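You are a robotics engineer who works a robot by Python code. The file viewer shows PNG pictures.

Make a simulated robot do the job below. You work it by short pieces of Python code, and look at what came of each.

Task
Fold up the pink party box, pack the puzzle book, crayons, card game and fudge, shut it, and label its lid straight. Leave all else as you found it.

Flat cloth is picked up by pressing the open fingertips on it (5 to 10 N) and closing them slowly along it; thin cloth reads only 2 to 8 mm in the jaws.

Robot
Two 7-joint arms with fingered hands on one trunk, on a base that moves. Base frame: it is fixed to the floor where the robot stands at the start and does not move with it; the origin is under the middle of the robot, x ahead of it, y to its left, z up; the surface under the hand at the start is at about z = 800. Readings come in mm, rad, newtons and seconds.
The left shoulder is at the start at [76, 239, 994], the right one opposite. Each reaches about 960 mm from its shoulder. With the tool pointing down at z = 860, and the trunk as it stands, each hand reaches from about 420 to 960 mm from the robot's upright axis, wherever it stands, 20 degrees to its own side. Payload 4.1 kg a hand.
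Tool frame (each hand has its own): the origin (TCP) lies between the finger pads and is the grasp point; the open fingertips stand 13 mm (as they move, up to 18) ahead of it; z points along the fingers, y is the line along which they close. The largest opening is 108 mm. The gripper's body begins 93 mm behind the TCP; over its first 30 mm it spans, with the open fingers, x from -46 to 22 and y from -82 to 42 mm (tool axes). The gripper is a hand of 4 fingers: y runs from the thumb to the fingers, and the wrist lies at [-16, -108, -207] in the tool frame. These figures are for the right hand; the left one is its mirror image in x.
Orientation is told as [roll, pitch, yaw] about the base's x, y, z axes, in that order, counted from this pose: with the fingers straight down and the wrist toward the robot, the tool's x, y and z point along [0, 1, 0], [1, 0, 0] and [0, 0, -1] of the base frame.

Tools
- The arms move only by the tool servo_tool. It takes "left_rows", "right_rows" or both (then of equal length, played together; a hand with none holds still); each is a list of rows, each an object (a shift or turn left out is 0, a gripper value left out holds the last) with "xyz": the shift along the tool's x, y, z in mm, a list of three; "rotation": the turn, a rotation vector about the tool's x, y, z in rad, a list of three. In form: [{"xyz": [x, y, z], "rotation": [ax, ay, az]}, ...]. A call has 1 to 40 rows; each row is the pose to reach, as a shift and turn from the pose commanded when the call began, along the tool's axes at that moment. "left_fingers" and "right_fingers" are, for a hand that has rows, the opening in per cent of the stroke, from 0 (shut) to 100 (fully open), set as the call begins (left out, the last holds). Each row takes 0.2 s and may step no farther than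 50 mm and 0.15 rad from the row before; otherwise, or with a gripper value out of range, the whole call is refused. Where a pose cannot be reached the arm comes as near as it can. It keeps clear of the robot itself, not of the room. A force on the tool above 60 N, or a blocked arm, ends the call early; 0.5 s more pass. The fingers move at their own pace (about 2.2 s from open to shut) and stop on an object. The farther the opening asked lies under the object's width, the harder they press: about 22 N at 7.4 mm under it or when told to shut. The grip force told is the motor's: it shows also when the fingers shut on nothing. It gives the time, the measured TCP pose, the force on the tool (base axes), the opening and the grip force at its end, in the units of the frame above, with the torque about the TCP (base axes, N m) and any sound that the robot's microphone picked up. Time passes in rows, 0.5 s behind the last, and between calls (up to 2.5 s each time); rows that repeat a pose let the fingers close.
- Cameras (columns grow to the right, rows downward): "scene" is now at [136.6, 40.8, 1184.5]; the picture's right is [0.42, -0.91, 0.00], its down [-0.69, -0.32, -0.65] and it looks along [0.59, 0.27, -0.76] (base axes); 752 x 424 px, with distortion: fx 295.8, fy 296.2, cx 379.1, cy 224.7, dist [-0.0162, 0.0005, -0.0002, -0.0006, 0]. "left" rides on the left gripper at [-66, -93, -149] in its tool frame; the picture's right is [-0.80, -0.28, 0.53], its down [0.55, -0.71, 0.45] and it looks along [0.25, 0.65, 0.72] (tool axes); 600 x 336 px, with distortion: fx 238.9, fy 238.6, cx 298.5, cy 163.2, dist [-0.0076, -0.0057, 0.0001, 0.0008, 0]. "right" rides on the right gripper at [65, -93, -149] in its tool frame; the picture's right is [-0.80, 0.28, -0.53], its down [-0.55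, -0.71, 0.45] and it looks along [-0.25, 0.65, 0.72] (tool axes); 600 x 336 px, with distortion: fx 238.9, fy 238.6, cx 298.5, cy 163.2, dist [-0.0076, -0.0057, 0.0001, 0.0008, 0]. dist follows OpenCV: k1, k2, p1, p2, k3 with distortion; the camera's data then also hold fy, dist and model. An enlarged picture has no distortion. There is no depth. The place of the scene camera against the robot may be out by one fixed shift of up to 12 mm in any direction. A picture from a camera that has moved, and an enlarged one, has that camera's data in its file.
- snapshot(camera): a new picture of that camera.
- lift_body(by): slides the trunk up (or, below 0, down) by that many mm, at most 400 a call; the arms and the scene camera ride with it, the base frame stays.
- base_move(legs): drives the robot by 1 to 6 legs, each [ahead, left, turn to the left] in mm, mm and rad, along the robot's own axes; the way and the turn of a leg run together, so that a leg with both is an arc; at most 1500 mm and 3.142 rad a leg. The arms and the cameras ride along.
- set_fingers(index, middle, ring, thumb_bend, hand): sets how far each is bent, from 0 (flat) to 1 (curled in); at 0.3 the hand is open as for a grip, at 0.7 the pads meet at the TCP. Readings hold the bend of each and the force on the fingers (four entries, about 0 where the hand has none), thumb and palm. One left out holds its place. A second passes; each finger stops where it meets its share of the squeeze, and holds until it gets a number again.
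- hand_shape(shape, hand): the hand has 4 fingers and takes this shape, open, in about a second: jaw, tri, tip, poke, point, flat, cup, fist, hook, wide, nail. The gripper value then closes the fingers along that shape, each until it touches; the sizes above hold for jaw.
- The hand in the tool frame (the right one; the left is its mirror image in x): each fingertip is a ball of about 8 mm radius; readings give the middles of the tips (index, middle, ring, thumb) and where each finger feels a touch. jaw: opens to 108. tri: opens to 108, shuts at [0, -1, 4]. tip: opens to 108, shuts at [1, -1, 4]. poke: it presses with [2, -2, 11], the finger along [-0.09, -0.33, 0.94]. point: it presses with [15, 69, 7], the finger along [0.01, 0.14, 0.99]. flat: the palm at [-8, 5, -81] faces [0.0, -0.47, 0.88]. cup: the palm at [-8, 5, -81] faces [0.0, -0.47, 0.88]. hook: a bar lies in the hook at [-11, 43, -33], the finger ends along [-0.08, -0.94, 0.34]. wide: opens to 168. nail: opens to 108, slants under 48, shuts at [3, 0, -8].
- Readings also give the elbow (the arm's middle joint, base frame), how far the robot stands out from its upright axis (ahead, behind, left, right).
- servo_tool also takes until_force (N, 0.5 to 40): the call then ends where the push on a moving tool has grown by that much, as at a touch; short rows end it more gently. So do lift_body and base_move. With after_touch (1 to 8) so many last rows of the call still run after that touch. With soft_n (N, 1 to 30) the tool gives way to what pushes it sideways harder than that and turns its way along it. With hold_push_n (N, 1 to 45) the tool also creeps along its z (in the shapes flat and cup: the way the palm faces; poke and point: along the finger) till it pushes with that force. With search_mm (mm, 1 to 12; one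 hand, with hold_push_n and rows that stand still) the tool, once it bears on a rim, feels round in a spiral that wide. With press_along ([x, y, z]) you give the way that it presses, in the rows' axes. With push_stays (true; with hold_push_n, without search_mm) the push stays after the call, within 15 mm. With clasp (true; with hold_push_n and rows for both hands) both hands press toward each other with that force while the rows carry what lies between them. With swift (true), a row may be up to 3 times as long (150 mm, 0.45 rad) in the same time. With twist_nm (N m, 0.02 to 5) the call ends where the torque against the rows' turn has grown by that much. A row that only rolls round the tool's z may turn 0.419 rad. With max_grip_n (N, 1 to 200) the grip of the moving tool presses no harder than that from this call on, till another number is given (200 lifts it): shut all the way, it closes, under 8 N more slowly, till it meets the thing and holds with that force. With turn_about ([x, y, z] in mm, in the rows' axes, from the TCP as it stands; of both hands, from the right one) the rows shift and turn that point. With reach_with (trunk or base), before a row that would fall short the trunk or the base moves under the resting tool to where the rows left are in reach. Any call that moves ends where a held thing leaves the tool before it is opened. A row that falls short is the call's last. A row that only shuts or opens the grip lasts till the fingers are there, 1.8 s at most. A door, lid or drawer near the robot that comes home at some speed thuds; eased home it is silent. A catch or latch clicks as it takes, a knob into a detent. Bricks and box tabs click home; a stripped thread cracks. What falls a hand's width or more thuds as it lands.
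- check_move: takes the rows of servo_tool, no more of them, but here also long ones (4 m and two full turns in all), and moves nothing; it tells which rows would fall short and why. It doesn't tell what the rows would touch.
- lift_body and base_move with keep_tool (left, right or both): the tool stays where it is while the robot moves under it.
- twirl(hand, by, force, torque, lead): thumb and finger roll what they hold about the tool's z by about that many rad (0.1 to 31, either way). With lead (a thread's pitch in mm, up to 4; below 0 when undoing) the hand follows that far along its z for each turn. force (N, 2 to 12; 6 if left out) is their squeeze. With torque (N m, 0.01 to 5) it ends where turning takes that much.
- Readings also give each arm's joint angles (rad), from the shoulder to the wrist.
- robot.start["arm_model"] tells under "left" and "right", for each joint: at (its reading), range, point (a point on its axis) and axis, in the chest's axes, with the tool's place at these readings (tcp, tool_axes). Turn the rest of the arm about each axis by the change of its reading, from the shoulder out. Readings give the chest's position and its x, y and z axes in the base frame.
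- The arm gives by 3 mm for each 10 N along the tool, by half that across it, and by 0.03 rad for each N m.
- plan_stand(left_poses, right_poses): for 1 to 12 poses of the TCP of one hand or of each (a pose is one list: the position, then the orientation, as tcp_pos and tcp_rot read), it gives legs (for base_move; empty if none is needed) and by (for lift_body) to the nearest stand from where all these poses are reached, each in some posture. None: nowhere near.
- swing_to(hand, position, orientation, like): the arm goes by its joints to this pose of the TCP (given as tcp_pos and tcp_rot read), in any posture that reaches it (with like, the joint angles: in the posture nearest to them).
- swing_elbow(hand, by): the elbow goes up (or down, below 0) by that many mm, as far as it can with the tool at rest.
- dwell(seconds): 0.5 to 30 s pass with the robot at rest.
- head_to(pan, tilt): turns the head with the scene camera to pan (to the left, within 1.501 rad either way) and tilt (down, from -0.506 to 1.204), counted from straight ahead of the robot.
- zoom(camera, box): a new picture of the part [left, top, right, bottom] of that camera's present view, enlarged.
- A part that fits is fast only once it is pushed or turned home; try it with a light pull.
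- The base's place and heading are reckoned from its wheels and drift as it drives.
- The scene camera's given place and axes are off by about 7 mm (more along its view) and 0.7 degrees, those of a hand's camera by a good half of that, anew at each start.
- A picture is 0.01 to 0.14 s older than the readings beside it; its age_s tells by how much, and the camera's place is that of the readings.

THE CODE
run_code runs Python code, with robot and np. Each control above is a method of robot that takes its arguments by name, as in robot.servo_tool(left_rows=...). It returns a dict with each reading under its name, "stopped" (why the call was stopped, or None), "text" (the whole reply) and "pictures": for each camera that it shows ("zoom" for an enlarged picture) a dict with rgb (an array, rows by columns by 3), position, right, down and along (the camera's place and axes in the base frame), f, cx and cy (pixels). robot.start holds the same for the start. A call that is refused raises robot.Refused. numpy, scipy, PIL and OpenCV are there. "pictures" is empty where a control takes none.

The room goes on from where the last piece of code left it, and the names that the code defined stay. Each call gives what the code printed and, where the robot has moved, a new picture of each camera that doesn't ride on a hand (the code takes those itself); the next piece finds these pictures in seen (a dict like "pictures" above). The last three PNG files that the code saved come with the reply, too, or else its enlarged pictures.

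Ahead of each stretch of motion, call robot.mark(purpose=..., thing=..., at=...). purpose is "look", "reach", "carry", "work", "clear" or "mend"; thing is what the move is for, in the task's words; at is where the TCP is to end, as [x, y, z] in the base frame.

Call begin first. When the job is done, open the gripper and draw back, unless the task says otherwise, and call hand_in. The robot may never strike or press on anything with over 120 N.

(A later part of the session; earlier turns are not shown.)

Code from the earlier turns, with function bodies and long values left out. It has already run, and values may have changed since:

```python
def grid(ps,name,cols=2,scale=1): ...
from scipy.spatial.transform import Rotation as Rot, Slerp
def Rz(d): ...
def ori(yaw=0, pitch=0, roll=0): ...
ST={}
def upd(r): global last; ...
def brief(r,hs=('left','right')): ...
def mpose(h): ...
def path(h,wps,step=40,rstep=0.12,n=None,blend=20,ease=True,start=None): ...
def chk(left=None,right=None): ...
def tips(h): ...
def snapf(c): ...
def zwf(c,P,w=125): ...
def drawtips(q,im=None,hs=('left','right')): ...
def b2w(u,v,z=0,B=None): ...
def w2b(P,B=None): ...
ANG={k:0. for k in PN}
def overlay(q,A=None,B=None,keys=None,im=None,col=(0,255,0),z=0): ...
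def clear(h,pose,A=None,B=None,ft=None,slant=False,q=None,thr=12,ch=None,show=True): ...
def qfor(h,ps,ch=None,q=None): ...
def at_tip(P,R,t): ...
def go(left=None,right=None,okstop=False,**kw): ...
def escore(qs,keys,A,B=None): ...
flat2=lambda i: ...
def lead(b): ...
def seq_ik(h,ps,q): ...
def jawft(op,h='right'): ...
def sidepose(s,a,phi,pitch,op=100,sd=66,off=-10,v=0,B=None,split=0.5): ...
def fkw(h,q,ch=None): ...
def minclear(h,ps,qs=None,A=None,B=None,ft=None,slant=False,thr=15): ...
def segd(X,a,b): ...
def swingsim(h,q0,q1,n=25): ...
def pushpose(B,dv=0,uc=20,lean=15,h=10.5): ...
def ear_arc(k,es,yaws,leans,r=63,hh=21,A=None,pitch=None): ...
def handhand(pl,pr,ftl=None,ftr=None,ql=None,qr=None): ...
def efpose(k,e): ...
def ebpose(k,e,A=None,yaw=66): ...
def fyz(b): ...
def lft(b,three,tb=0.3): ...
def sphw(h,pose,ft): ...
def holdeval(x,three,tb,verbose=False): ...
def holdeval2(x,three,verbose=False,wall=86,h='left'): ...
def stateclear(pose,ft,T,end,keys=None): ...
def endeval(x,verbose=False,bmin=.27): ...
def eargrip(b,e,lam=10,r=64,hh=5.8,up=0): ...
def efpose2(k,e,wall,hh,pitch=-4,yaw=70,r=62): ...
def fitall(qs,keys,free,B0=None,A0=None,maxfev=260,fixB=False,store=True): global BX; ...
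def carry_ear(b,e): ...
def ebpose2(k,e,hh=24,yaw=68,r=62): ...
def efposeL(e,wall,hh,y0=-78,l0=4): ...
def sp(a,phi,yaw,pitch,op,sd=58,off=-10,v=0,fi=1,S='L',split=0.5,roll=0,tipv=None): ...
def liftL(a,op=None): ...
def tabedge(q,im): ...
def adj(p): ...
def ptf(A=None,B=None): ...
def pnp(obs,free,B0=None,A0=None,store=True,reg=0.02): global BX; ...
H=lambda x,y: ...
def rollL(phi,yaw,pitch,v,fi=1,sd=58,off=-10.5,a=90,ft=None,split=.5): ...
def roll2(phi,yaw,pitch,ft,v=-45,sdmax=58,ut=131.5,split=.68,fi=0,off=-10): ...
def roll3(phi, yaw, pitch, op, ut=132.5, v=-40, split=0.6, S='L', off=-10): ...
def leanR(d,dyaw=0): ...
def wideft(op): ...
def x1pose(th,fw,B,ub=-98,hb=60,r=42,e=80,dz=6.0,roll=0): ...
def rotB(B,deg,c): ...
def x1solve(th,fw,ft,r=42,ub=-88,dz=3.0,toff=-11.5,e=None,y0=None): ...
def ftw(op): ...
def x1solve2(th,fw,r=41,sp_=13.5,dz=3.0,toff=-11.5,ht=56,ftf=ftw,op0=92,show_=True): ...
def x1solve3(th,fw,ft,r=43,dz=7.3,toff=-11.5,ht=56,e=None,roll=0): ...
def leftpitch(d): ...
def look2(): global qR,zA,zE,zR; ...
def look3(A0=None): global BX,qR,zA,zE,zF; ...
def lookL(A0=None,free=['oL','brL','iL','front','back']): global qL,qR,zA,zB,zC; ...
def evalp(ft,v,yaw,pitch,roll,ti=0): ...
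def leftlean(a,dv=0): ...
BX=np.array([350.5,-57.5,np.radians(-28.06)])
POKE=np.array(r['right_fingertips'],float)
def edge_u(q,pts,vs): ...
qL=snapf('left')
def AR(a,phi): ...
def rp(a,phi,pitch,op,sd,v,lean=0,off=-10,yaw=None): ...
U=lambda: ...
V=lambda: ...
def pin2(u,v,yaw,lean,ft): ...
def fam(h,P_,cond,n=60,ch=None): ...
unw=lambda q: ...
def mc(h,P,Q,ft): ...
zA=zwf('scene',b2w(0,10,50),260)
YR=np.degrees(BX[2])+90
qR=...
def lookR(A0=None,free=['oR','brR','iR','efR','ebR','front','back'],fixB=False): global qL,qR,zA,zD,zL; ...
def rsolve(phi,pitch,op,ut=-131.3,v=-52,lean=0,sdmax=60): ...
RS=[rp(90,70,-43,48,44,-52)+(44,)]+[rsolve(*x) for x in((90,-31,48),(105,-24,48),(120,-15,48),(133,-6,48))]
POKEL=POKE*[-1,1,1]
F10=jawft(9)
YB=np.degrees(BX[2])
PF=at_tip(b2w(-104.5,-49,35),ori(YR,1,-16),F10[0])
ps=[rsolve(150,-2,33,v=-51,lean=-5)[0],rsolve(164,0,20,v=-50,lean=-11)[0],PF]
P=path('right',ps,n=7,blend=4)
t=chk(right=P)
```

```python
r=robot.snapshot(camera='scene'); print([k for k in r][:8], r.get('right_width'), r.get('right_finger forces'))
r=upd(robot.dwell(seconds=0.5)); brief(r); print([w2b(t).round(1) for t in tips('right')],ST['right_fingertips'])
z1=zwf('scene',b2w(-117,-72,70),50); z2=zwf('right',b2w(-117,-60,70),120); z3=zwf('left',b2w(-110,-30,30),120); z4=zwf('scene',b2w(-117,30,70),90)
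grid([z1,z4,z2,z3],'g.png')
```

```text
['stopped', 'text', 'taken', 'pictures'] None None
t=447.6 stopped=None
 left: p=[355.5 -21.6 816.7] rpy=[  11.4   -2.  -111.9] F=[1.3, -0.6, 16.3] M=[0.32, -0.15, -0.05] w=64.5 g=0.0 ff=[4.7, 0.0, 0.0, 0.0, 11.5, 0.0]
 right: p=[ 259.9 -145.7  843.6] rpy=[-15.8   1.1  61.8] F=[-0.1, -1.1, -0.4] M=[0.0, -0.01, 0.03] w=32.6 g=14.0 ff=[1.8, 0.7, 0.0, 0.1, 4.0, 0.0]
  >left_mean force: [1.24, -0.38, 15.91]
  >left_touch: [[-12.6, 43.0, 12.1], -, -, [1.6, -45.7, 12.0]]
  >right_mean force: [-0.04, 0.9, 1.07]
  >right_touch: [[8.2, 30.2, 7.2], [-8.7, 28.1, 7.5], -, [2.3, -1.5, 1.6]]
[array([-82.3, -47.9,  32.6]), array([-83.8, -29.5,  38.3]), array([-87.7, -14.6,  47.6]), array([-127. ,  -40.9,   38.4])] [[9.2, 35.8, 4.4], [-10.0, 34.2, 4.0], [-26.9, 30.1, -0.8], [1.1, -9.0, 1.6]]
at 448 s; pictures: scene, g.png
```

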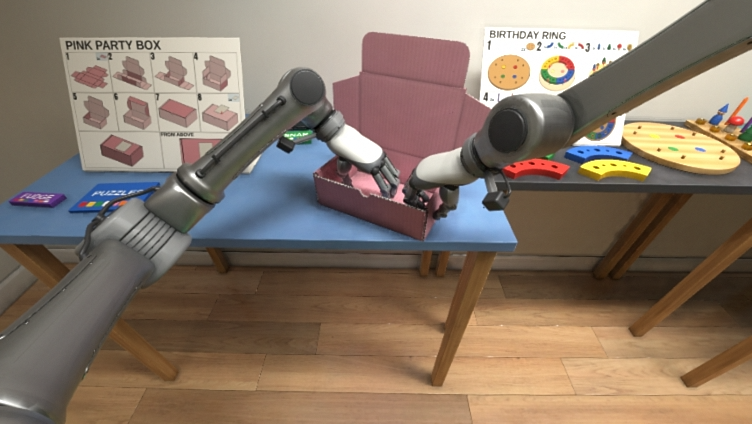

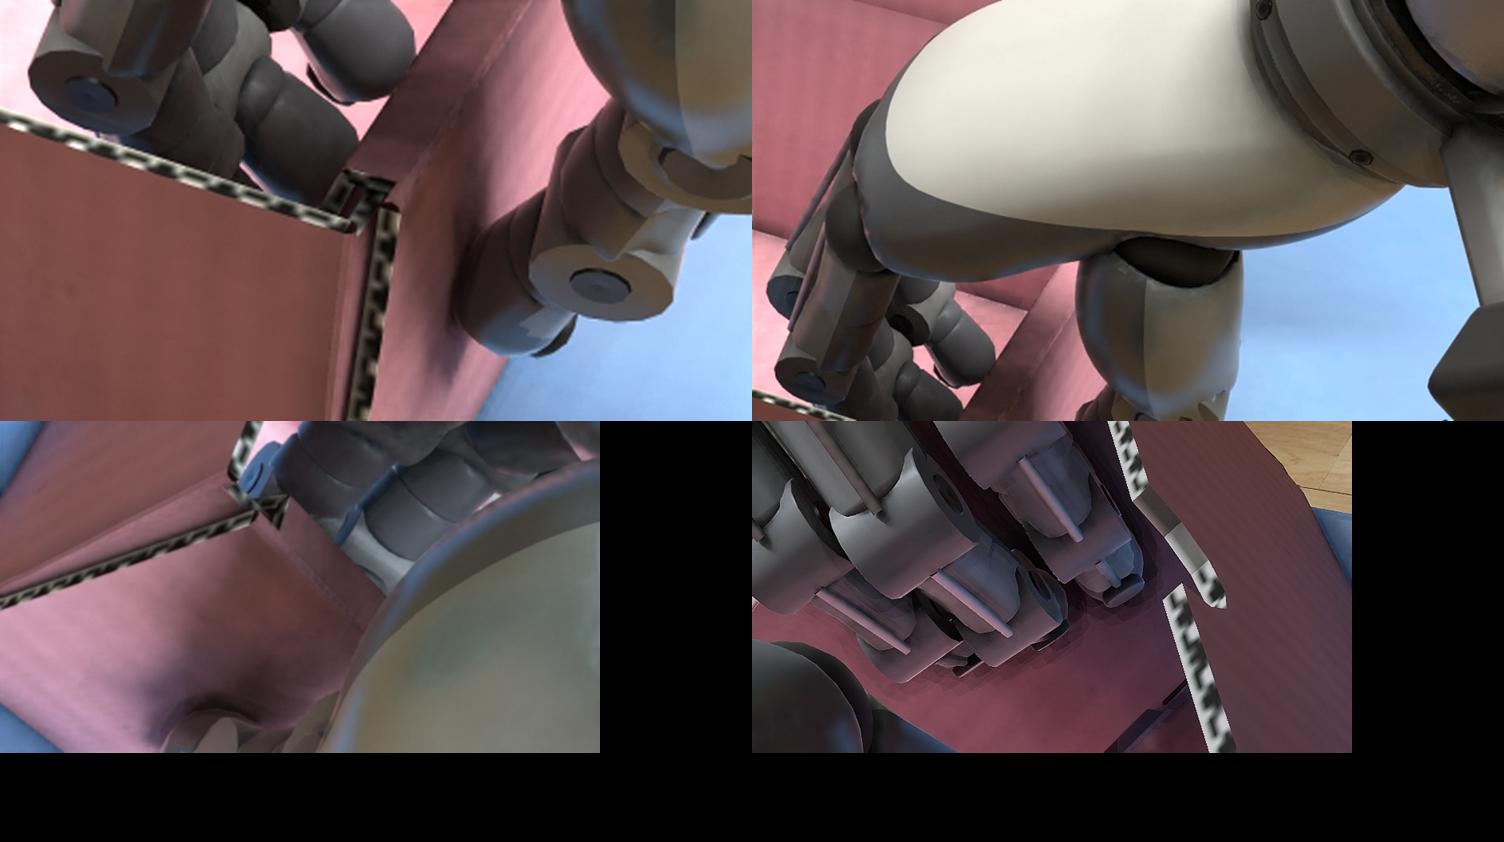

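```python
YB=np.degrees(BX[2]); pl=mpose('left'); fl=np.array(ST['left_fingertips'])
l1=(pl[0]+[0,0,45],pl[1]); l2=(b2w(-8,8,118),ori(YB-78,-14,4))
P=path('left',[l1,l2],step=24,blend=20); o=qfor('left',P); qr=np.array(ST['right_joint angles'])
print(min(handhand(p,mpose('right'),fl,None,k[0],qr) for p,k in zip(P,o))); c=minclear('left',P[1:],qs=[k[0] for k in o[1:]],ft=fl,thr=20)
robot.mark(purpose="reach",thing="pink party box right inner wall top",at=at_tip(b2w(-114.5,22,86),ori(YB-75,-22),POKEL[0])[0].round().tolist())
r=go(left=P,lf=66,minc=-9,okstop=True); brief(r,['right'])
r=upd(robot.hand_shape(shape='poke',hand='left')); POKEL=np.array(r['left_fingertips'],float); print(POKEL)
brief(r,['right']); print([w2b(t).round(1) for t in tips('right')],ST['right_fingertips'])
lookR({'oR':90,'brR':47,'iR':124},free=['oR','front','back'])
```

```text
(29.1, 'index', 'ring')
   left []
t=449.9 stopped=None
 left: p=[354.4 -73.6 914.1] rpy=[   3.6  -14.7 -106.1] F=[0.7, 0.1, -0.3] M=[-0.03, 0.0, 0.04] w=70.6 g=0.0 ff=[0.0, 0.1, 0.0, 0.0, 0.0, 0.1]
  >right_touch: [[8.4, 24.7, 6.3], [-9.0, 22.0, 5.1], [-27.8, 18.8, 1.8], [2.1, 2.8, 1.7]]
t=449.9 stopped=None
 right: p=[ 260.5 -145.7  843.7] rpy=[-15.7   1.1  61.8] F=[-0.1, 0.1, 1.2] M=[0.04, -0.01, 0.05] w=21.7 g=13.7 ff=[5.5, 3.1, 1.2, 0.0, 10.3, 0.0]
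  >right_touch: [[8.4, 24.7, 6.3], [-9.0, 22.0, 5.1], [-27.8, 18.8, 1.8], [2.1, 2.8, 1.7]]
[[ -1.9   4.6   4.2]
 [ 10.1  -3.6 -48.9]
 [ 27.2  -8.  -55.2]
 [ -6.6  -0.7 -43.5]]
t=451.5 stopped=None
 right: p=[ 260.2 -145.5  844.4] rpy=[-15.8   1.1  61.9] F=[-0.1, -0.8, 0.2] M=[0.01, 0.03, 0.01] w=20.9 g=14.0 ff=[5.4, 3.2, 1.3, 0.0, 10.3, 0.0]
  >right_touch: [[8.7, 23.6, 5.5], [-9.6, 21.6, 4.3], [-27.4, 18.6, 1.6], [2.1, 2.6, 1.6]]
[array([-88.9, -47.3,  34.1]), array([-90.8, -29.4,  39.5]), array([-92.3, -13.8,  47.5]), array([-120.6,  -41.3,   38.1])] [[8.6, 28.9, 4.1], [-10.1, 26.9, 3.8], [-27.3, 25.2, 0.3], [1.9, -2.9, 2.4]]
B [354.79 -57.59] -29.52 {'oR': 81.9, 'front': 85.9, 'back': 91.1} gain 1.188
at 452 s; pictures: scene, g.png
```

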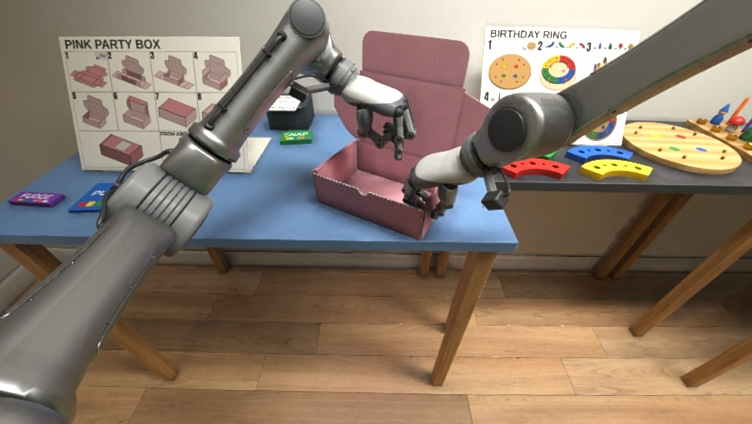

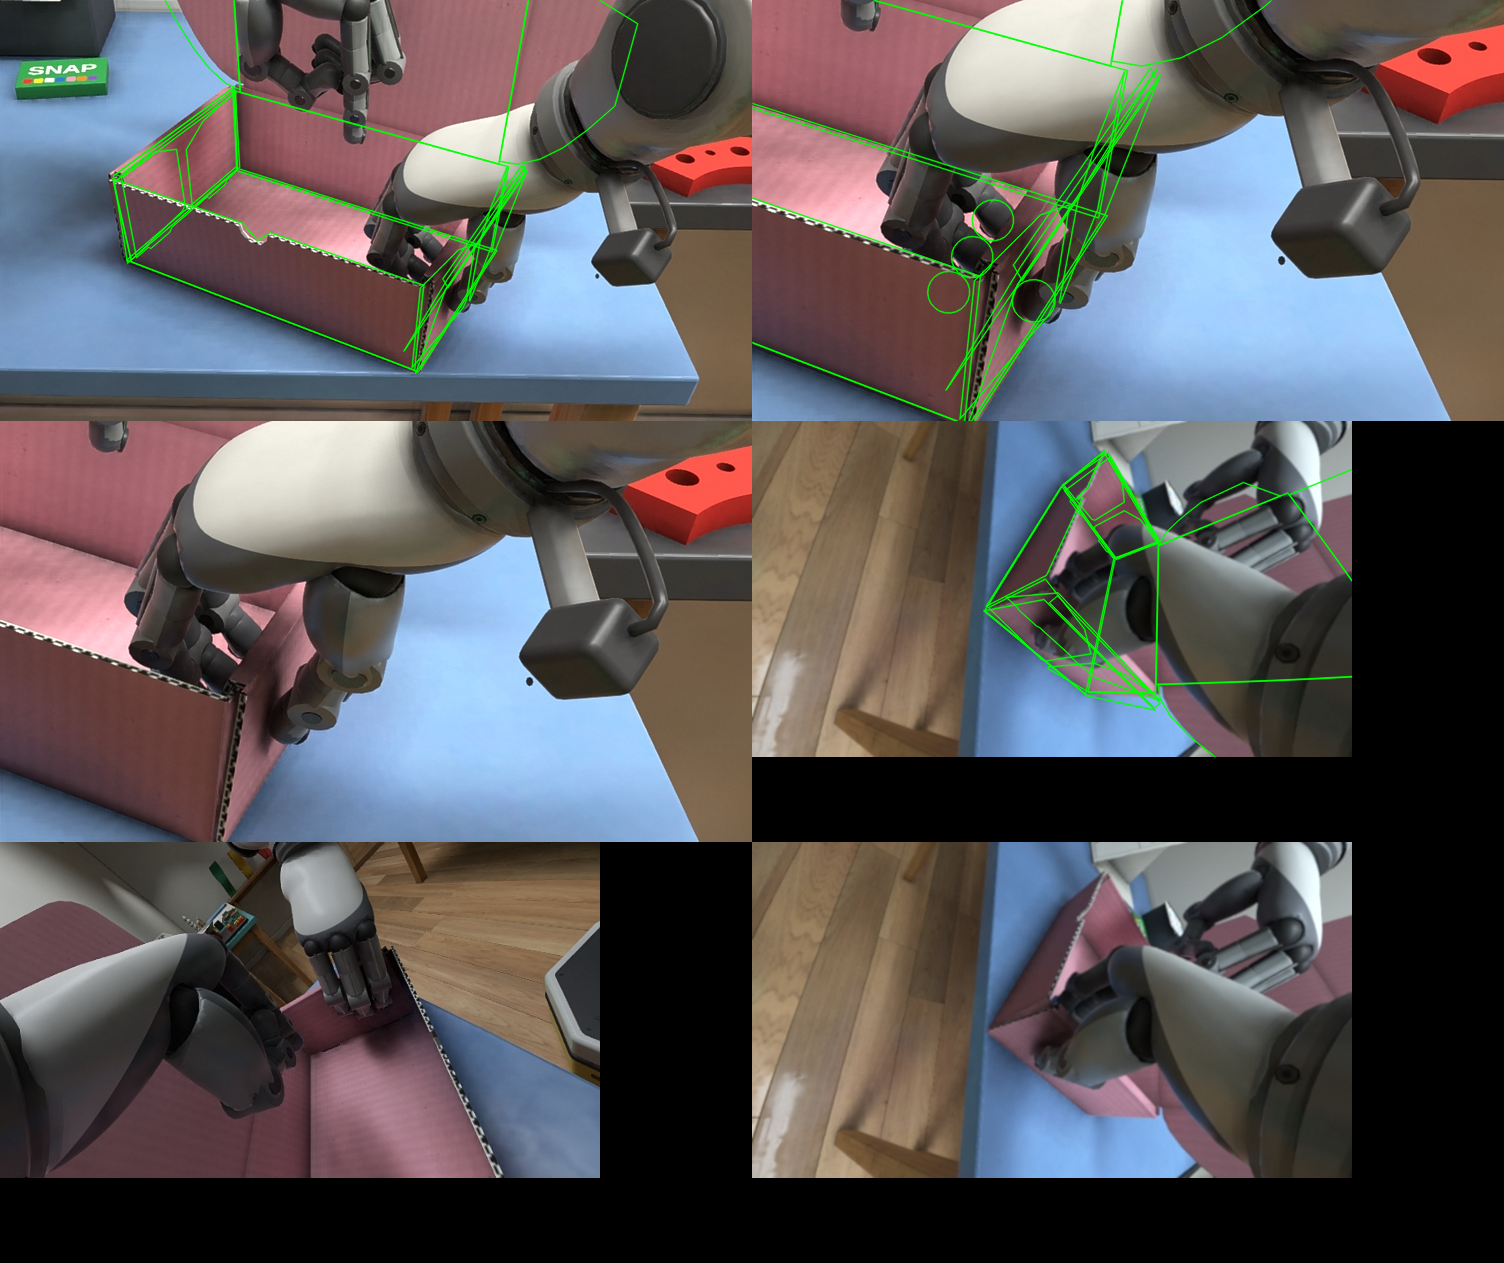

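```python
ANG.update({'oR':90,'back':86.5,'front':85.5})
fitall([zA,qL,qR],['base','oL','brL','front','back','lid','dR','dL','tuck'],['front','back'],B0=[354.5,-56,np.radians(-29)],maxfev=600)
z1=zwf('left',b2w(-100,0,10),170); z2=zwf('scene',b2w(-117,-72,75),40); z3=zwf('right',b2w(-117,-72,75),70); z4=zwf('left',b2w(-100,40,3),60)
grid([z1,overlay(z1,keys=['iR','base','oR','brR'],z=-1.5),z2,overlay(z2,keys=['iR','oR','brR','front']),z3,z4],'g.png')
print([w2b(t).round(1) for t in tips('right')])
```

```text
B [355.07 -57.1 ] -28.66 {'front': 85.2, 'back': 84.6} gain 1.074
[array([-94.4, -48.3,  34.1]), array([-96.1, -30.4,  39.5]), array([-97.5, -14.7,  47.5]), array([-126. ,  -42. ,   38.1])]
at 452 s; pictures: g.png
```

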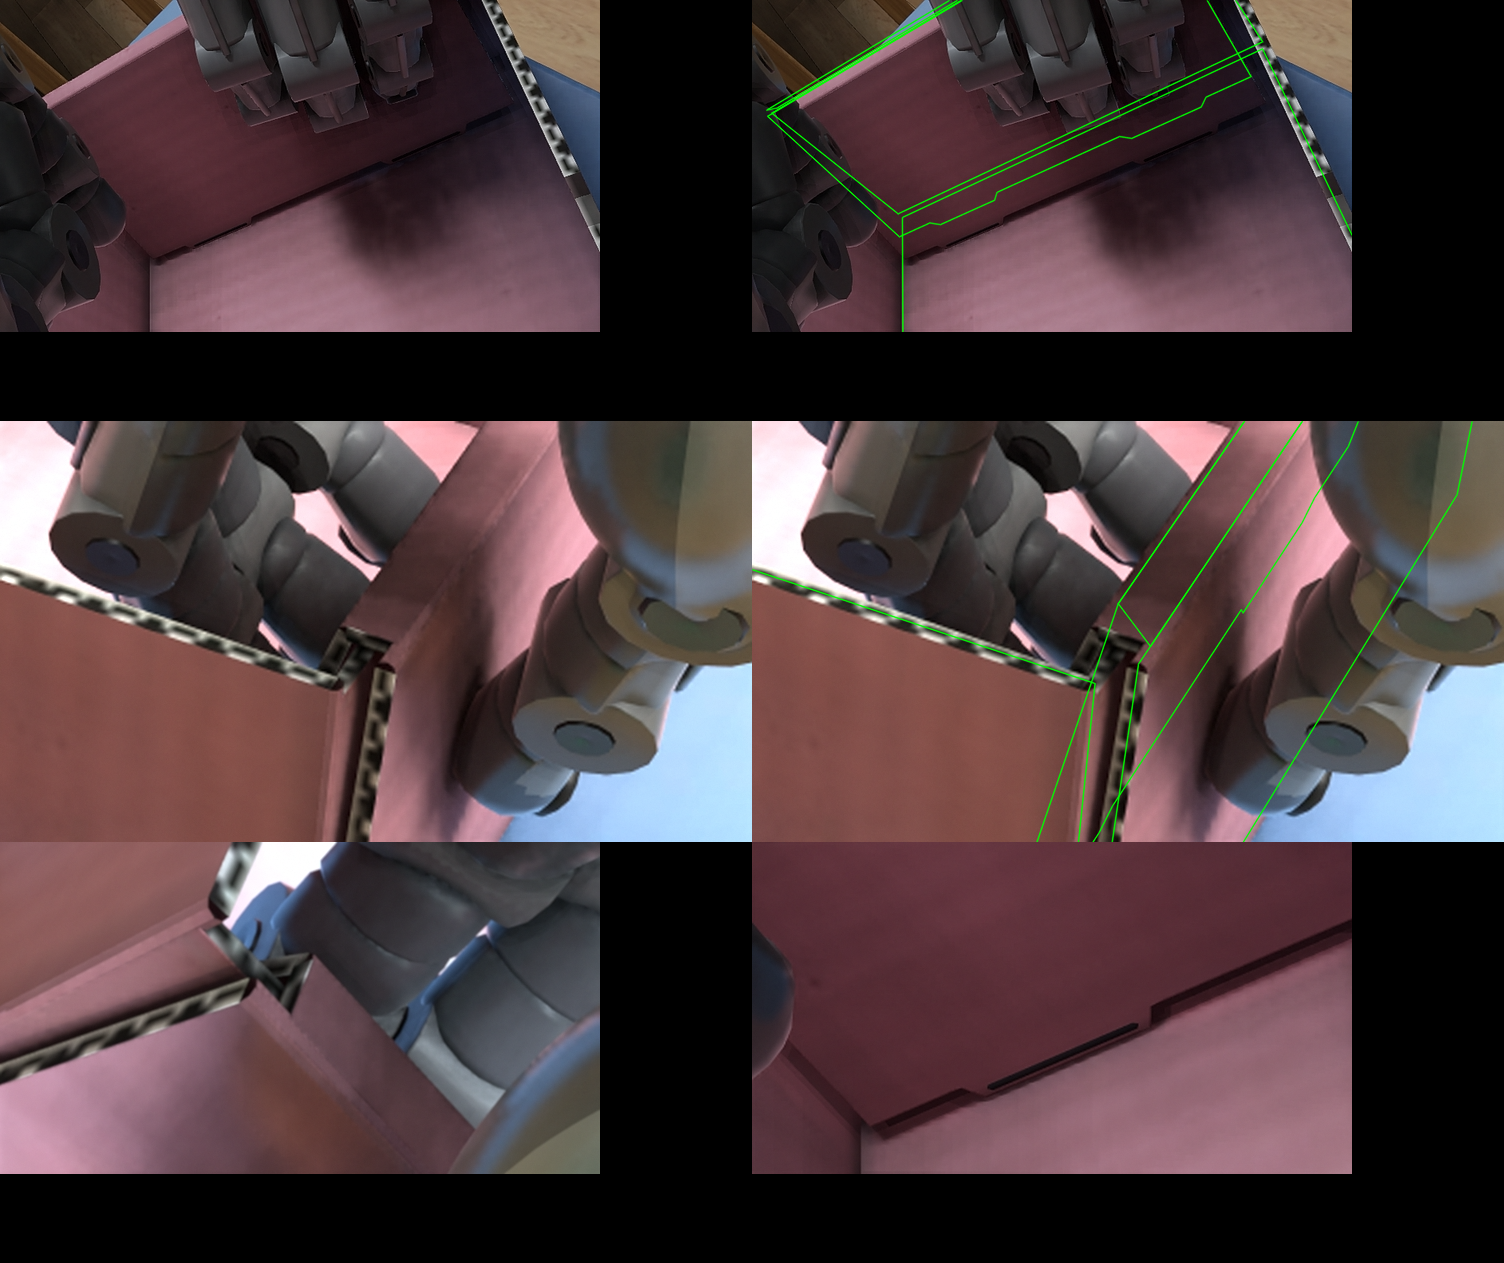

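```python
p,R_=mpose('right'); c=tips('right')[3]; ax=V()
def rotabout(pose,c,ax,deg):
    Q=Rot.from_rotvec(np.array(ax,float)*np.radians(deg)).as_matrix(); return (c+Q@(pose[0]-c),Q@pose[1])
P=[rotabout((p,R_),c,ax,d) for d in(1.5,3,4.5,6,6,6,6)]
f0=np.array(ST['right_fingertips'][0]); print(w2b(p+R_@f0).round(1),w2b(P[-1][0]+P[-1][1]@f0).round(1))
assert (P[-1][0]+P[-1][1]@f0)[2]>(p+R_@f0)[2]
t=chk(right=P)
if 'every row' in t:
    robot.mark(purpose="work",thing="pink party box right inner wall",at=P[-1][0].round().tolist())
    r=go(right=P,rf=0,okstop=True,max_grip_n=200); print([w2b(t).round(1) for t in tips('right')],ST['right_fingertips'])
    z1=zwf('left',b2w(-100,0,10),170); z2=zwf('scene',b2w(-117,-72,75),40); z3=zwf('right',b2w(-117,-72,75),70); z4=zwf('left',b2w(-105,40,3),60)
    grid([z1,z2,z3,z4],'g.png')
```

```text
[-94.4 -48.3  34.1] [-94.1 -48.3  37.4]
every row is in reach
right fingertips at the last pose, as now bent (base frame): [[267.0, -118.0, 840.0], [282.0, -129.0, 845.0], [294.0, -139.0, 854.0], [257.0, -151.0, 841.0]]
t=454.2 stopped=None
 right: p=[ 260.2 -149.7  843.4] rpy=[-16.   -4.8  62. ] F=[-0.5, 1.0, 0.8] M=[-0.02, 0.04, 0.01] w=15.1 g=15.6 ff=[5.4, 2.9, 1.9, 0.0, 10.0, 0.0]
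  >left_mean force: [0.08, -0.05, -0.09]
  >right_mean force: [-0.19, -0.06, 0.06]
  >right_touch: [[10.0, 17.6, 3.3], [-8.9, 16.5, 1.9], [-27.6, 14.0, -0.5], [2.2, 8.8, 1.1]]
[array([-103.8,  -46.2,   36.5]), array([-105.1,  -27.9,   41.9]), array([-107.2,  -13.3,   50.2]), array([-125.1,  -41.8,   39. ])] [[8.3, 22.7, 3.1], [-10.8, 21.6, 2.9], [-27.2, 20.1, -1.2], [3.1, 1.6, 0.2]]
at 454 s; pictures: scene, g.png
```

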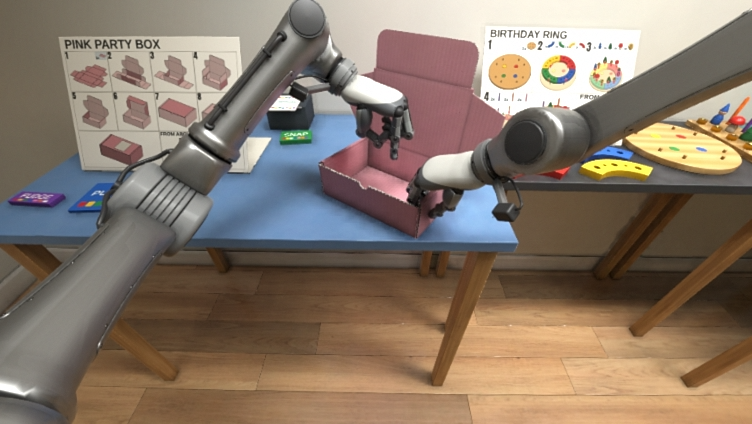

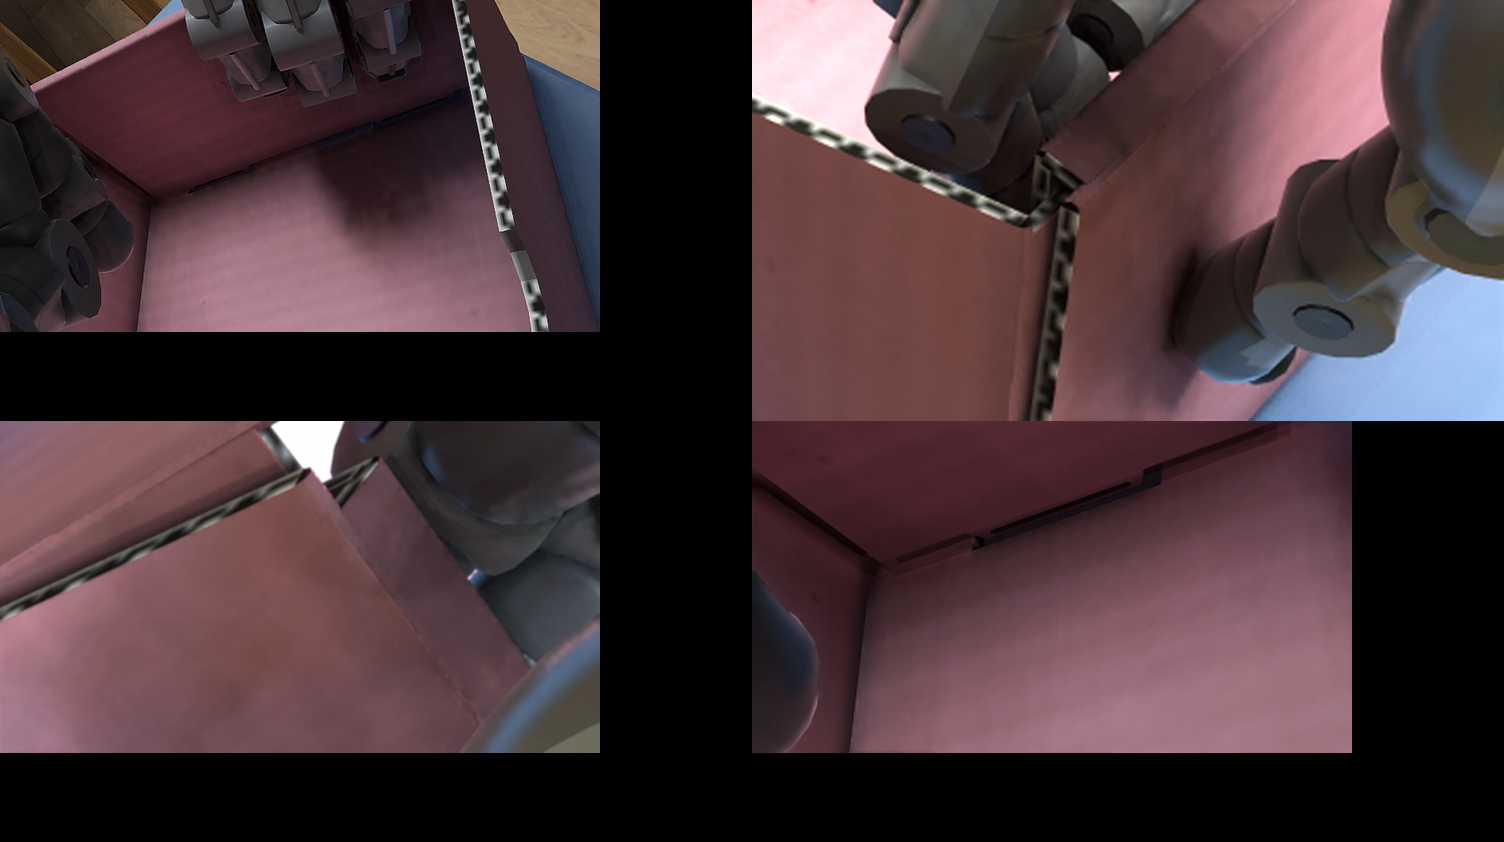

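```python
zA=zwf('scene',b2w(0,10,60),280); qL=snapf('left'); qR=snapf('right'); zB=zwf('scene',b2w(100,-40,40),130)
ANG.update({'brR':62,'iR':117,'back':85.5})
keys=['base','oL','brL','front','back','lid','dR','dL','tuck']
best=None
for th,tl in((-28.7,4),(-35,0),(-32,2)):
    c=b2w(-117,-42,0); R0=Rz(th); B0=np.r_[(c-R0@[-42,-117,0])[:2],np.radians(th)]
    B,A=fitall([zA,qL,zB],keys,['tiltR','base'],B0=B0,A0={'tiltR':tl+.01,'base':0},maxfev=500,store=False); s=escore([zA,qL,zB],keys,A,B); print(s)
    if best is None or s>best[0]: best=(s,B,A)
grid([overlay(zA,A=best[2],B=best[1],z=1.5),zB,overlay(qL,A=best[2],B=best[1],z=1.5),overlay(qR,A=best[2],B=best[1],z=1.5)],'g.png')
```

```text
B [354.29 -56.66] -28.82 {'tiltR': 6.8, 'base': 0.3} gain 1.244
144183.55900126
B [365.54 -65.27] -36.25 {'tiltR': 0.2, 'base': 1.0} gain 1.363
223131.2415868735
B [360.31 -62.49] -32.29 {'tiltR': 2.6, 'base': 1.1} gain 1.158
164019.66854246292
at 454 s; pictures: g.png
```

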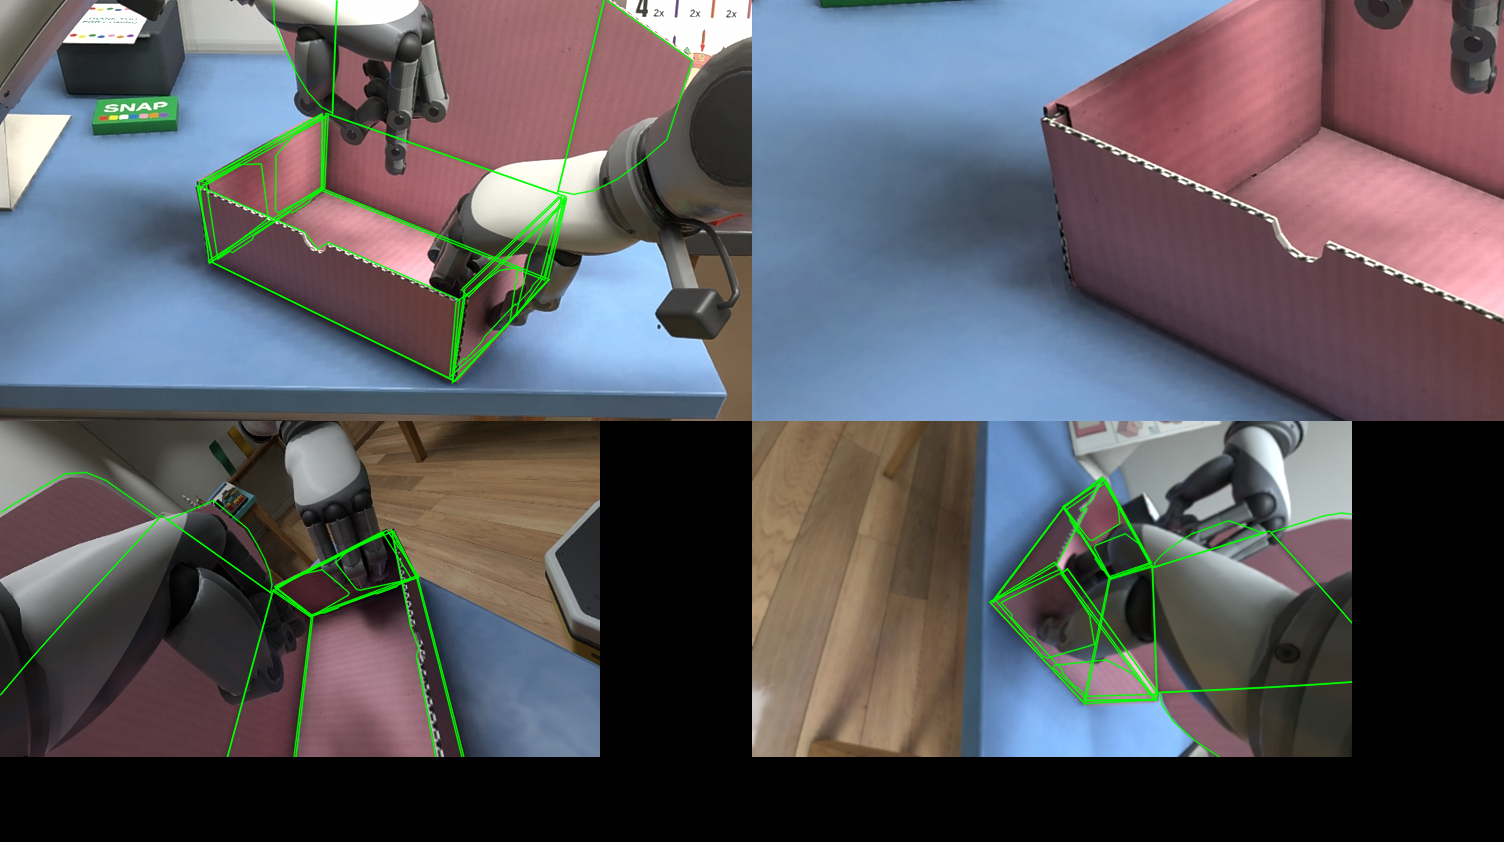

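```python
BX=best[1].copy(); ANG.update({'tiltR':0,'base':0})
fitall([zA,qL,qR,zB],keys,['front','back','lid'],maxfev=500)
print([w2b(t).round(1) for t in tips('right')]); pr=mpose('right'); print('thumb contact',w2b(pr[0]+pr[1]@np.array(ST['right_touch'][3])).round(1))
YB=np.degrees(BX[2]); qr=np.array(ST['right_joint angles'])
for yw,v in((-75,22),(-70,22),(-75,26)):
    PP=at_tip(b2w(-114.5,v,86),ori(YB+yw,-22),POKEL[0]); HV=(PP[0]+[0,0,17],PP[1]); P=path('left',[(HV[0]+[0,0,12]+U()*25,HV[1]),HV],step=22,blend=12); o=qfor('left',P+[PP])
    print(yw,v,min(handhand(p,pr,POKEL,None,k[0],qr) for p,k in zip(P+[PP],o)),o[-1][0].round(2),round(o[-1][3],2)); minclear('left',P+[PP],qs=[k[0] for k in o],ft=POKEL,thr=25)
```

```text
B [366.15 -65.32] -36.44 {'front': 87.7, 'back': 84.4, 'lid': 0.4} gain 1.214
[array([-109. ,  -45.5,   36.5]), array([-107.9,  -27.2,   41.9]), array([-107.9,  -12.4,   50.2]), array([-129.6,  -38.3,   39. ])]
thumb contact [-122.3  -38.2   39. ]
-75 22 (20.3, 'index', 'palm') [ 1.28  0.31 -0.5   1.26  1.84 -1.5  -0.83] 0.48
   left [(-2.5, 'brR', 'index_tip', 6), (-2.5, 'iR', 'index_tip', 6), (2.3, 'oR', 'index_tip', 6), (8.9, 'ebR', 'index_tip', 6), (14.4, 'brR', 'index', 6), (14.4, 'iR', 'index', 6), (18.2, 'oR', 'index', 6), (23.9, 'ebR', 'index', 6)]
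-70 22 (20.0, 'index', 'palm') [ 1.24  0.33 -0.51  1.36  1.79 -1.42 -0.73] 0.55
   left [(-2.5, 'brR', 'index_tip', 6), (-2.5, 'iR', 'index_tip', 6), (2.3, 'oR', 'index_tip', 6), (8.9, 'ebR', 'index_tip', 6), (14.4, 'brR', 'index', 6), (14.4, 'iR', 'index', 6), (18.1, 'oR', 'index', 6), (23.9, 'ebR', 'index', 6)]
-75 26 (24.2, 'index', 'palm') [ 1.29  0.3  -0.5   1.24  1.84 -1.5  -0.84] 0.48
   left [(-2.5, 'brR', 'index_tip', 6), (-2.5, 'iR', 'index_tip', 6), (2.3, 'oR', 'index_tip', 6), (7.5, 'ebR', 'index_tip', 6), (14.4, 'brR', 'index', 6), (14.4, 'iR', 'index', 6), (18.2, 'oR', 'index', 6), (22.1, 'lid', 'palm', 6), (22.4, 'ebR', 'index', 6), (23.0, 'lid', 'ring', 6)]
at 454 s; pictures: none, as the robot has not moved
```

```python
PP=at_tip(b2w(-114.5,24,86),ori(YB-72,-22),POKEL[0]); HV=(PP[0]+[0,0,14],PP[1]); P=path('left',[(HV[0]+[0,0,12]+U()*25,HV[1]),HV],step=22,blend=12)
t=chk(left=P)
if 'every row' in t:
    robot.mark(purpose="reach",thing="pink party box right inner wall top",at=PP[0].round().tolist())
    r=go(left=P); brief(r,['right']); print(w2b(tips('left')[0]).round(1),[w2b(t).round(1) for t in tips('right')])
    z1=zwf('left',b2w(-114,24,85),110); z2=zwf('right',b2w(-114,24,85),140); zA=zwf('scene',b2w(0,10,60),280); z3=zwf('scene',b2w(-114,0,80),90)
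    k=['oR','brR','iR']
    grid([drawtips(z1,overlay(z1,keys=k),['left']),drawtips(z2,overlay(z2,keys=k),['left']),overlay(zA,z=1.5),drawtips(z3,overlay(z3,keys=k),['left'])],'g.png')
```

```text
every row is in reach
left fingertips at the last pose, as now bent (base frame): [[317.0, -165.0, 902.0], [337.0, -147.0, 951.0], [355.0, -146.0, 957.0], [321.0, -145.0, 945.0]]
t=455.9 stopped=None
 left: p=[ 319.8 -165.9  906.7] rpy=[   0.2  -21.9 -108.3] F=[0.0, -0.6, -0.3] M=[-0.02, -0.01, -0.01] w=0.0 g=0.0 ff=[0.0, 0.1, 0.0, 0.0, 0.0, 0.0]
  >right_touch: [[9.6, 17.2, 2.6], [-9.8, 15.3, 2.0], [-26.6, 13.8, -0.3], [2.3, 8.7, 1.9]]
t=455.9 stopped=None
 right: p=[ 260.2 -149.4  843.3] rpy=[-16.   -4.8  62. ] F=[-0.2, -0.5, 0.7] M=[-0.03, 0.09, 0.03] w=13.1 g=15.2 ff=[5.3, 3.3, 1.8, 0.1, 10.5, 0.1]
  >right_touch: [[9.6, 17.2, 2.6], [-9.8, 15.3, 2.0], [-26.6, 13.8, -0.3], [2.3, 8.7, 1.9]]
[-110.3   20.3  100.7] [array([-108.2,  -46.5,   35.5]), array([-107.7,  -27.4,   41.8]), array([-107.7,  -12.6,   50.1]), array([-129.3,  -38.4,   38.9])]
at 456 s; pictures: scene, g.png
```

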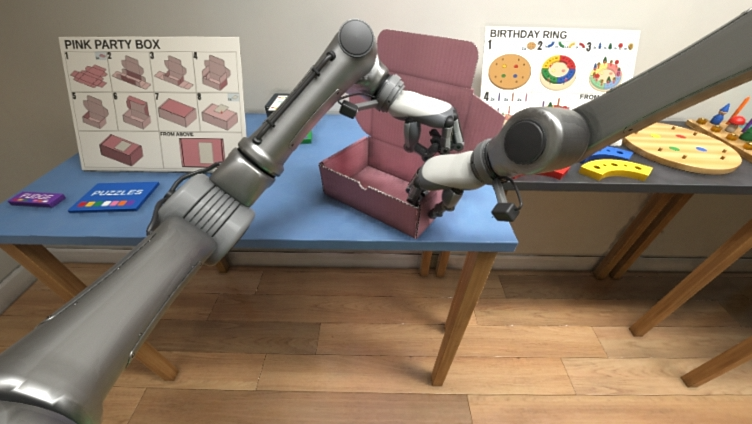

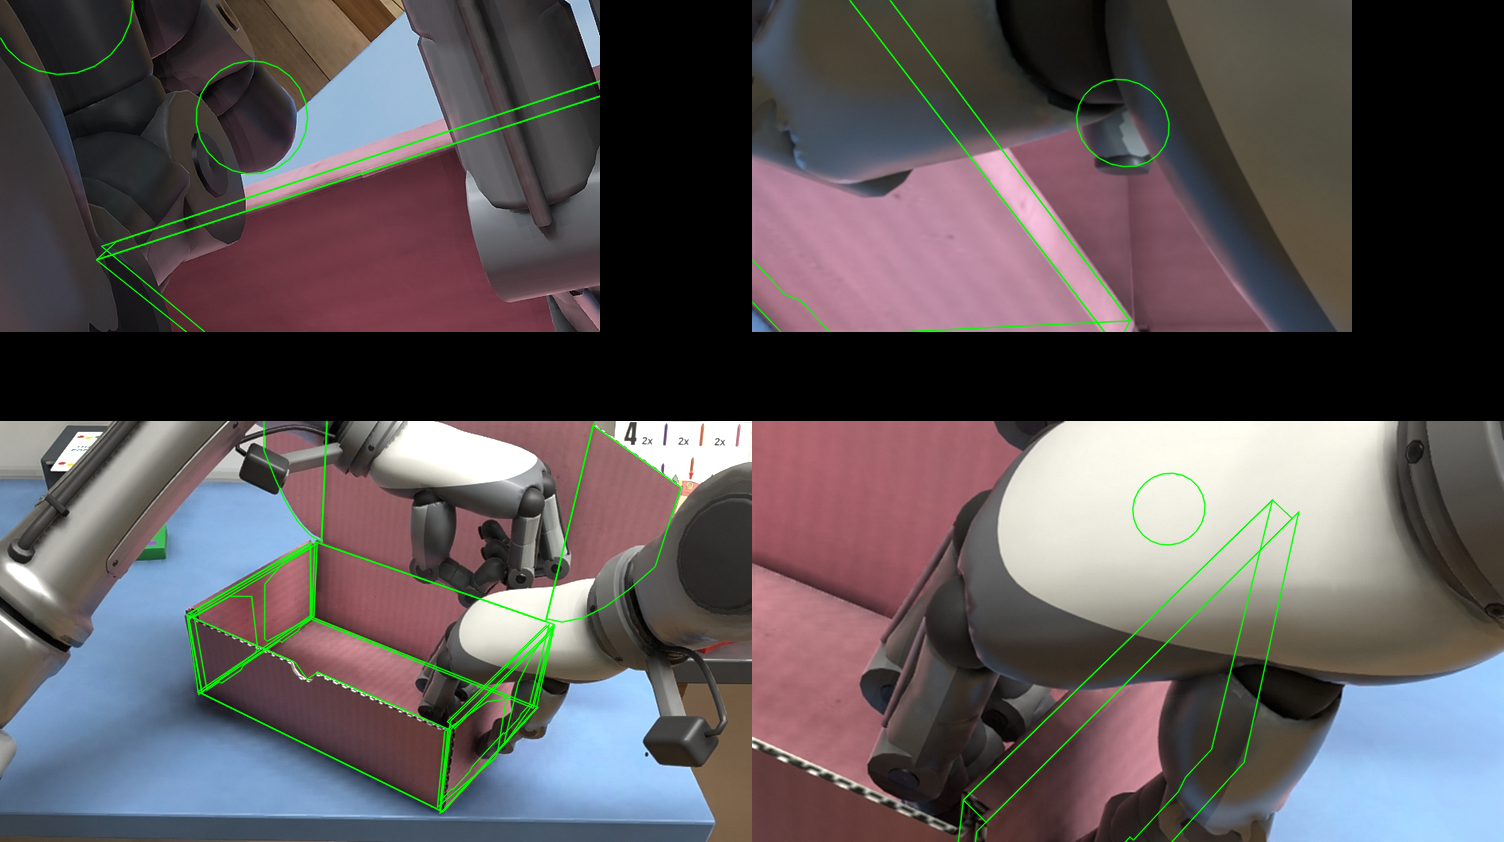

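```python
def tri_edge(obs):
    rows=[];rhs=[]
    for q,pts in obs:
        for o_,d_ in edge_u(q,pts,None):
            n=np.array([-d_[2],d_[0]]); n/=np.linalg.norm(n); rows.append(n); rhs.append(n@o_[[0,2]])
    rows=np.array(rows); rhs=np.array(rhs); s=np.linalg.lstsq(rows,rhs,rcond=None)[0]; return s.round(1),(rows@s-rhs).round(1)
ei=tri_edge([(z1,[(245,212),(455,145)]),(z2,[(251,149),(377,321)])]); eo=tri_edge([(z1,[(245,187),(445,119)]),(z2,[(220,158),(345,321)])]); print(ei,eo,ST['left_fingertips'][0])
ut=ei[0][0]-1.6
if -119<ut<-110:
    f0=np.array(ST['left_fingertips'][0]); R_=mpose('left')[1]
    wp=[at_tip(b2w(u_,22,h),R_,f0) for u_,h in((ut+1.5,97),(ut,93),(ut,90),(ut,87.5),(ut,85),(ut,82.5),(ut,80),(ut-.3,78),(ut-.6,76),(ut-.9,74),(ut-1,72))]
    robot.mark(purpose="work",thing="pink party box right inner wall top",at=at_tip(b2w(ut,22,86),R_,f0)[0].round().tolist())
    r=go(left=wp,until_force=27,okstop=True); brief(r,['right']); print(w2b(tips('left')[0]).round(1))
    z1=zwf('left',b2w(-100,0,30),190); z2=zwf('scene',b2w(-117,-72,75),40); z3=zwf('right',b2w(-114,24,85),140); z4=zwf('left',b2w(-110,-40,3),70)
    grid([z1,z2,z3,z4],'g.png')
```

```text
(array([-114.5,   78.6]), array([ 0.1, -0.1, -0.2,  0.2])) (array([-122. ,   76.7]), array([-0.,  0., -0.,  0.])) [-2.6, 0.1, 2.7]
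t=458.6 stopped=None
 left: p=[ 317.1 -171.6  889.3] rpy=[   0.6  -22.3 -108.4] F=[-1.4, 3.2, 24.5] M=[-0.07, 0.03, -0.03] w=0.0 g=0.0 ff=[23.0, 0.1, 0.0, 0.1, 0.0, 0.0]
  >left_touch: [[0.1, 1.4, 8.8], -, -, -]
  >right_touch: [[10.8, 18.0, 3.1], [-8.1, 14.7, 1.9], [-24.7, 14.2, -1.5], [1.7, 7.1, 1.8]]
  >heard: click, click
t=458.6 stopped=None
 right: p=[ 258.9 -147.2  843.6] rpy=[-16.1  -4.7  61.9] F=[-0.4, -1.7, -0.3] M=[-0.03, 0.04, 0.0] w=11.8 g=15.5 ff=[5.8, 3.3, 1.6, 0.0, 12.5, 0.0]
  >left_touch: [[0.1, 1.4, 8.8], -, -, -]
  >right_touch: [[10.8, 18.0, 3.1], [-8.1, 14.7, 1.9], [-24.7, 14.2, -1.5], [1.7, 7.1, 1.8]]
  >heard: click, click
[-117.4   22.3   82.3]
at 459 s; pictures: scene, g.png
```

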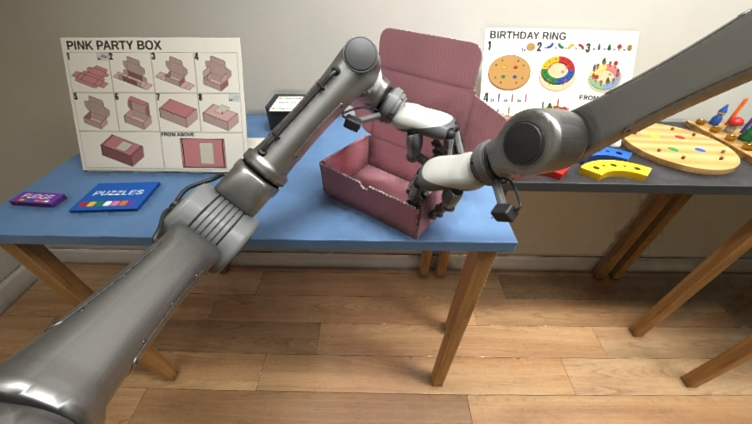

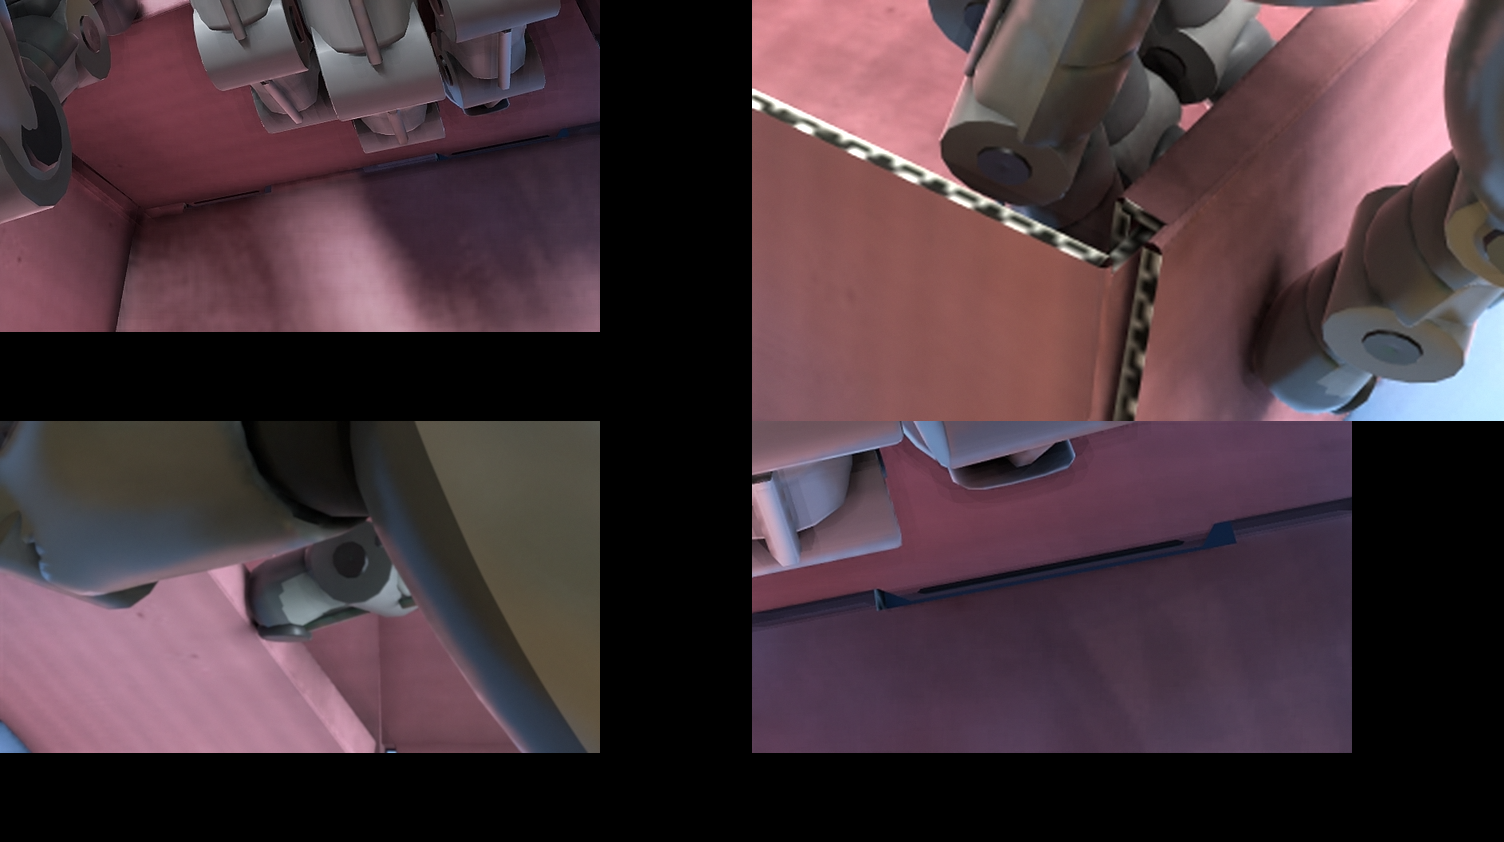

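```python
ANG.update({'oR':90,'brR':90,'iR':90,'efR':90,'ebR':90,'front':85.5,'back':85.3,'lid':0.8})
def boxcarry(pose,B0,B1,n):
    out=[]
    for t in np.linspace(0,1,n+1)[1:]:
        s=t-0.2*np.sin(2*np.pi*t)/(2*np.pi)*2; B=np.array(B0)+(np.array(B1)-np.array(B0))*s
        Q=Rz(np.degrees(B[2]-B0[2])); out.append(((np.r_[B[:2],0]+Q@(pose[0]-np.r_[B0[:2],0]),Q@pose[1]),B))
    return out
pr=mpose('right')
for B1 in ([355,-70,0],[365,-50,0]):
    C=boxcarry(pr,BX,B1,8); print(C[-1][0][0].round()); chk(right=[c[0] for c in C]); o=qfor('right',[c[0] for c in C]); print(o[-1][0].round(2),o[-1][1],o[-1][2].round())
zb=zwf('scene',[372,545,805],130); zf=zwf('scene',[360,720,810],90); zs=zwf('scene',[520,480,930],260); qR=snapf('right')
grid([zb,zf,zs,qR],'g.png')
```

```text
[ 317. -200.  844.]
every row is in reach
right fingertips at the last pose, as now bent (base frame): [[308.0, -178.0, 840.0], [325.0, -178.0, 845.0], [340.0, -178.0, 854.0], [316.0, -199.0, 841.0]]
[ 1.64  1.16 -1.79  1.58 -0.52  0.75  1.54] 1.3566225308069289e-05 [  42. -540. 1102.]
[ 327. -180.  844.]
every row is in reach
right fingertips at the last pose, as now bent (base frame): [[318.0, -158.0, 840.0], [335.0, -158.0, 845.0], [350.0, -158.0, 854.0], [326.0, -179.0, 841.0]]
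[ 1.64  1.1  -1.78  1.54 -0.52  0.75  1.56] 1.4270853731858924e-05 [  56. -525. 1100.]
at 459 s; pictures: scene, g.png
```

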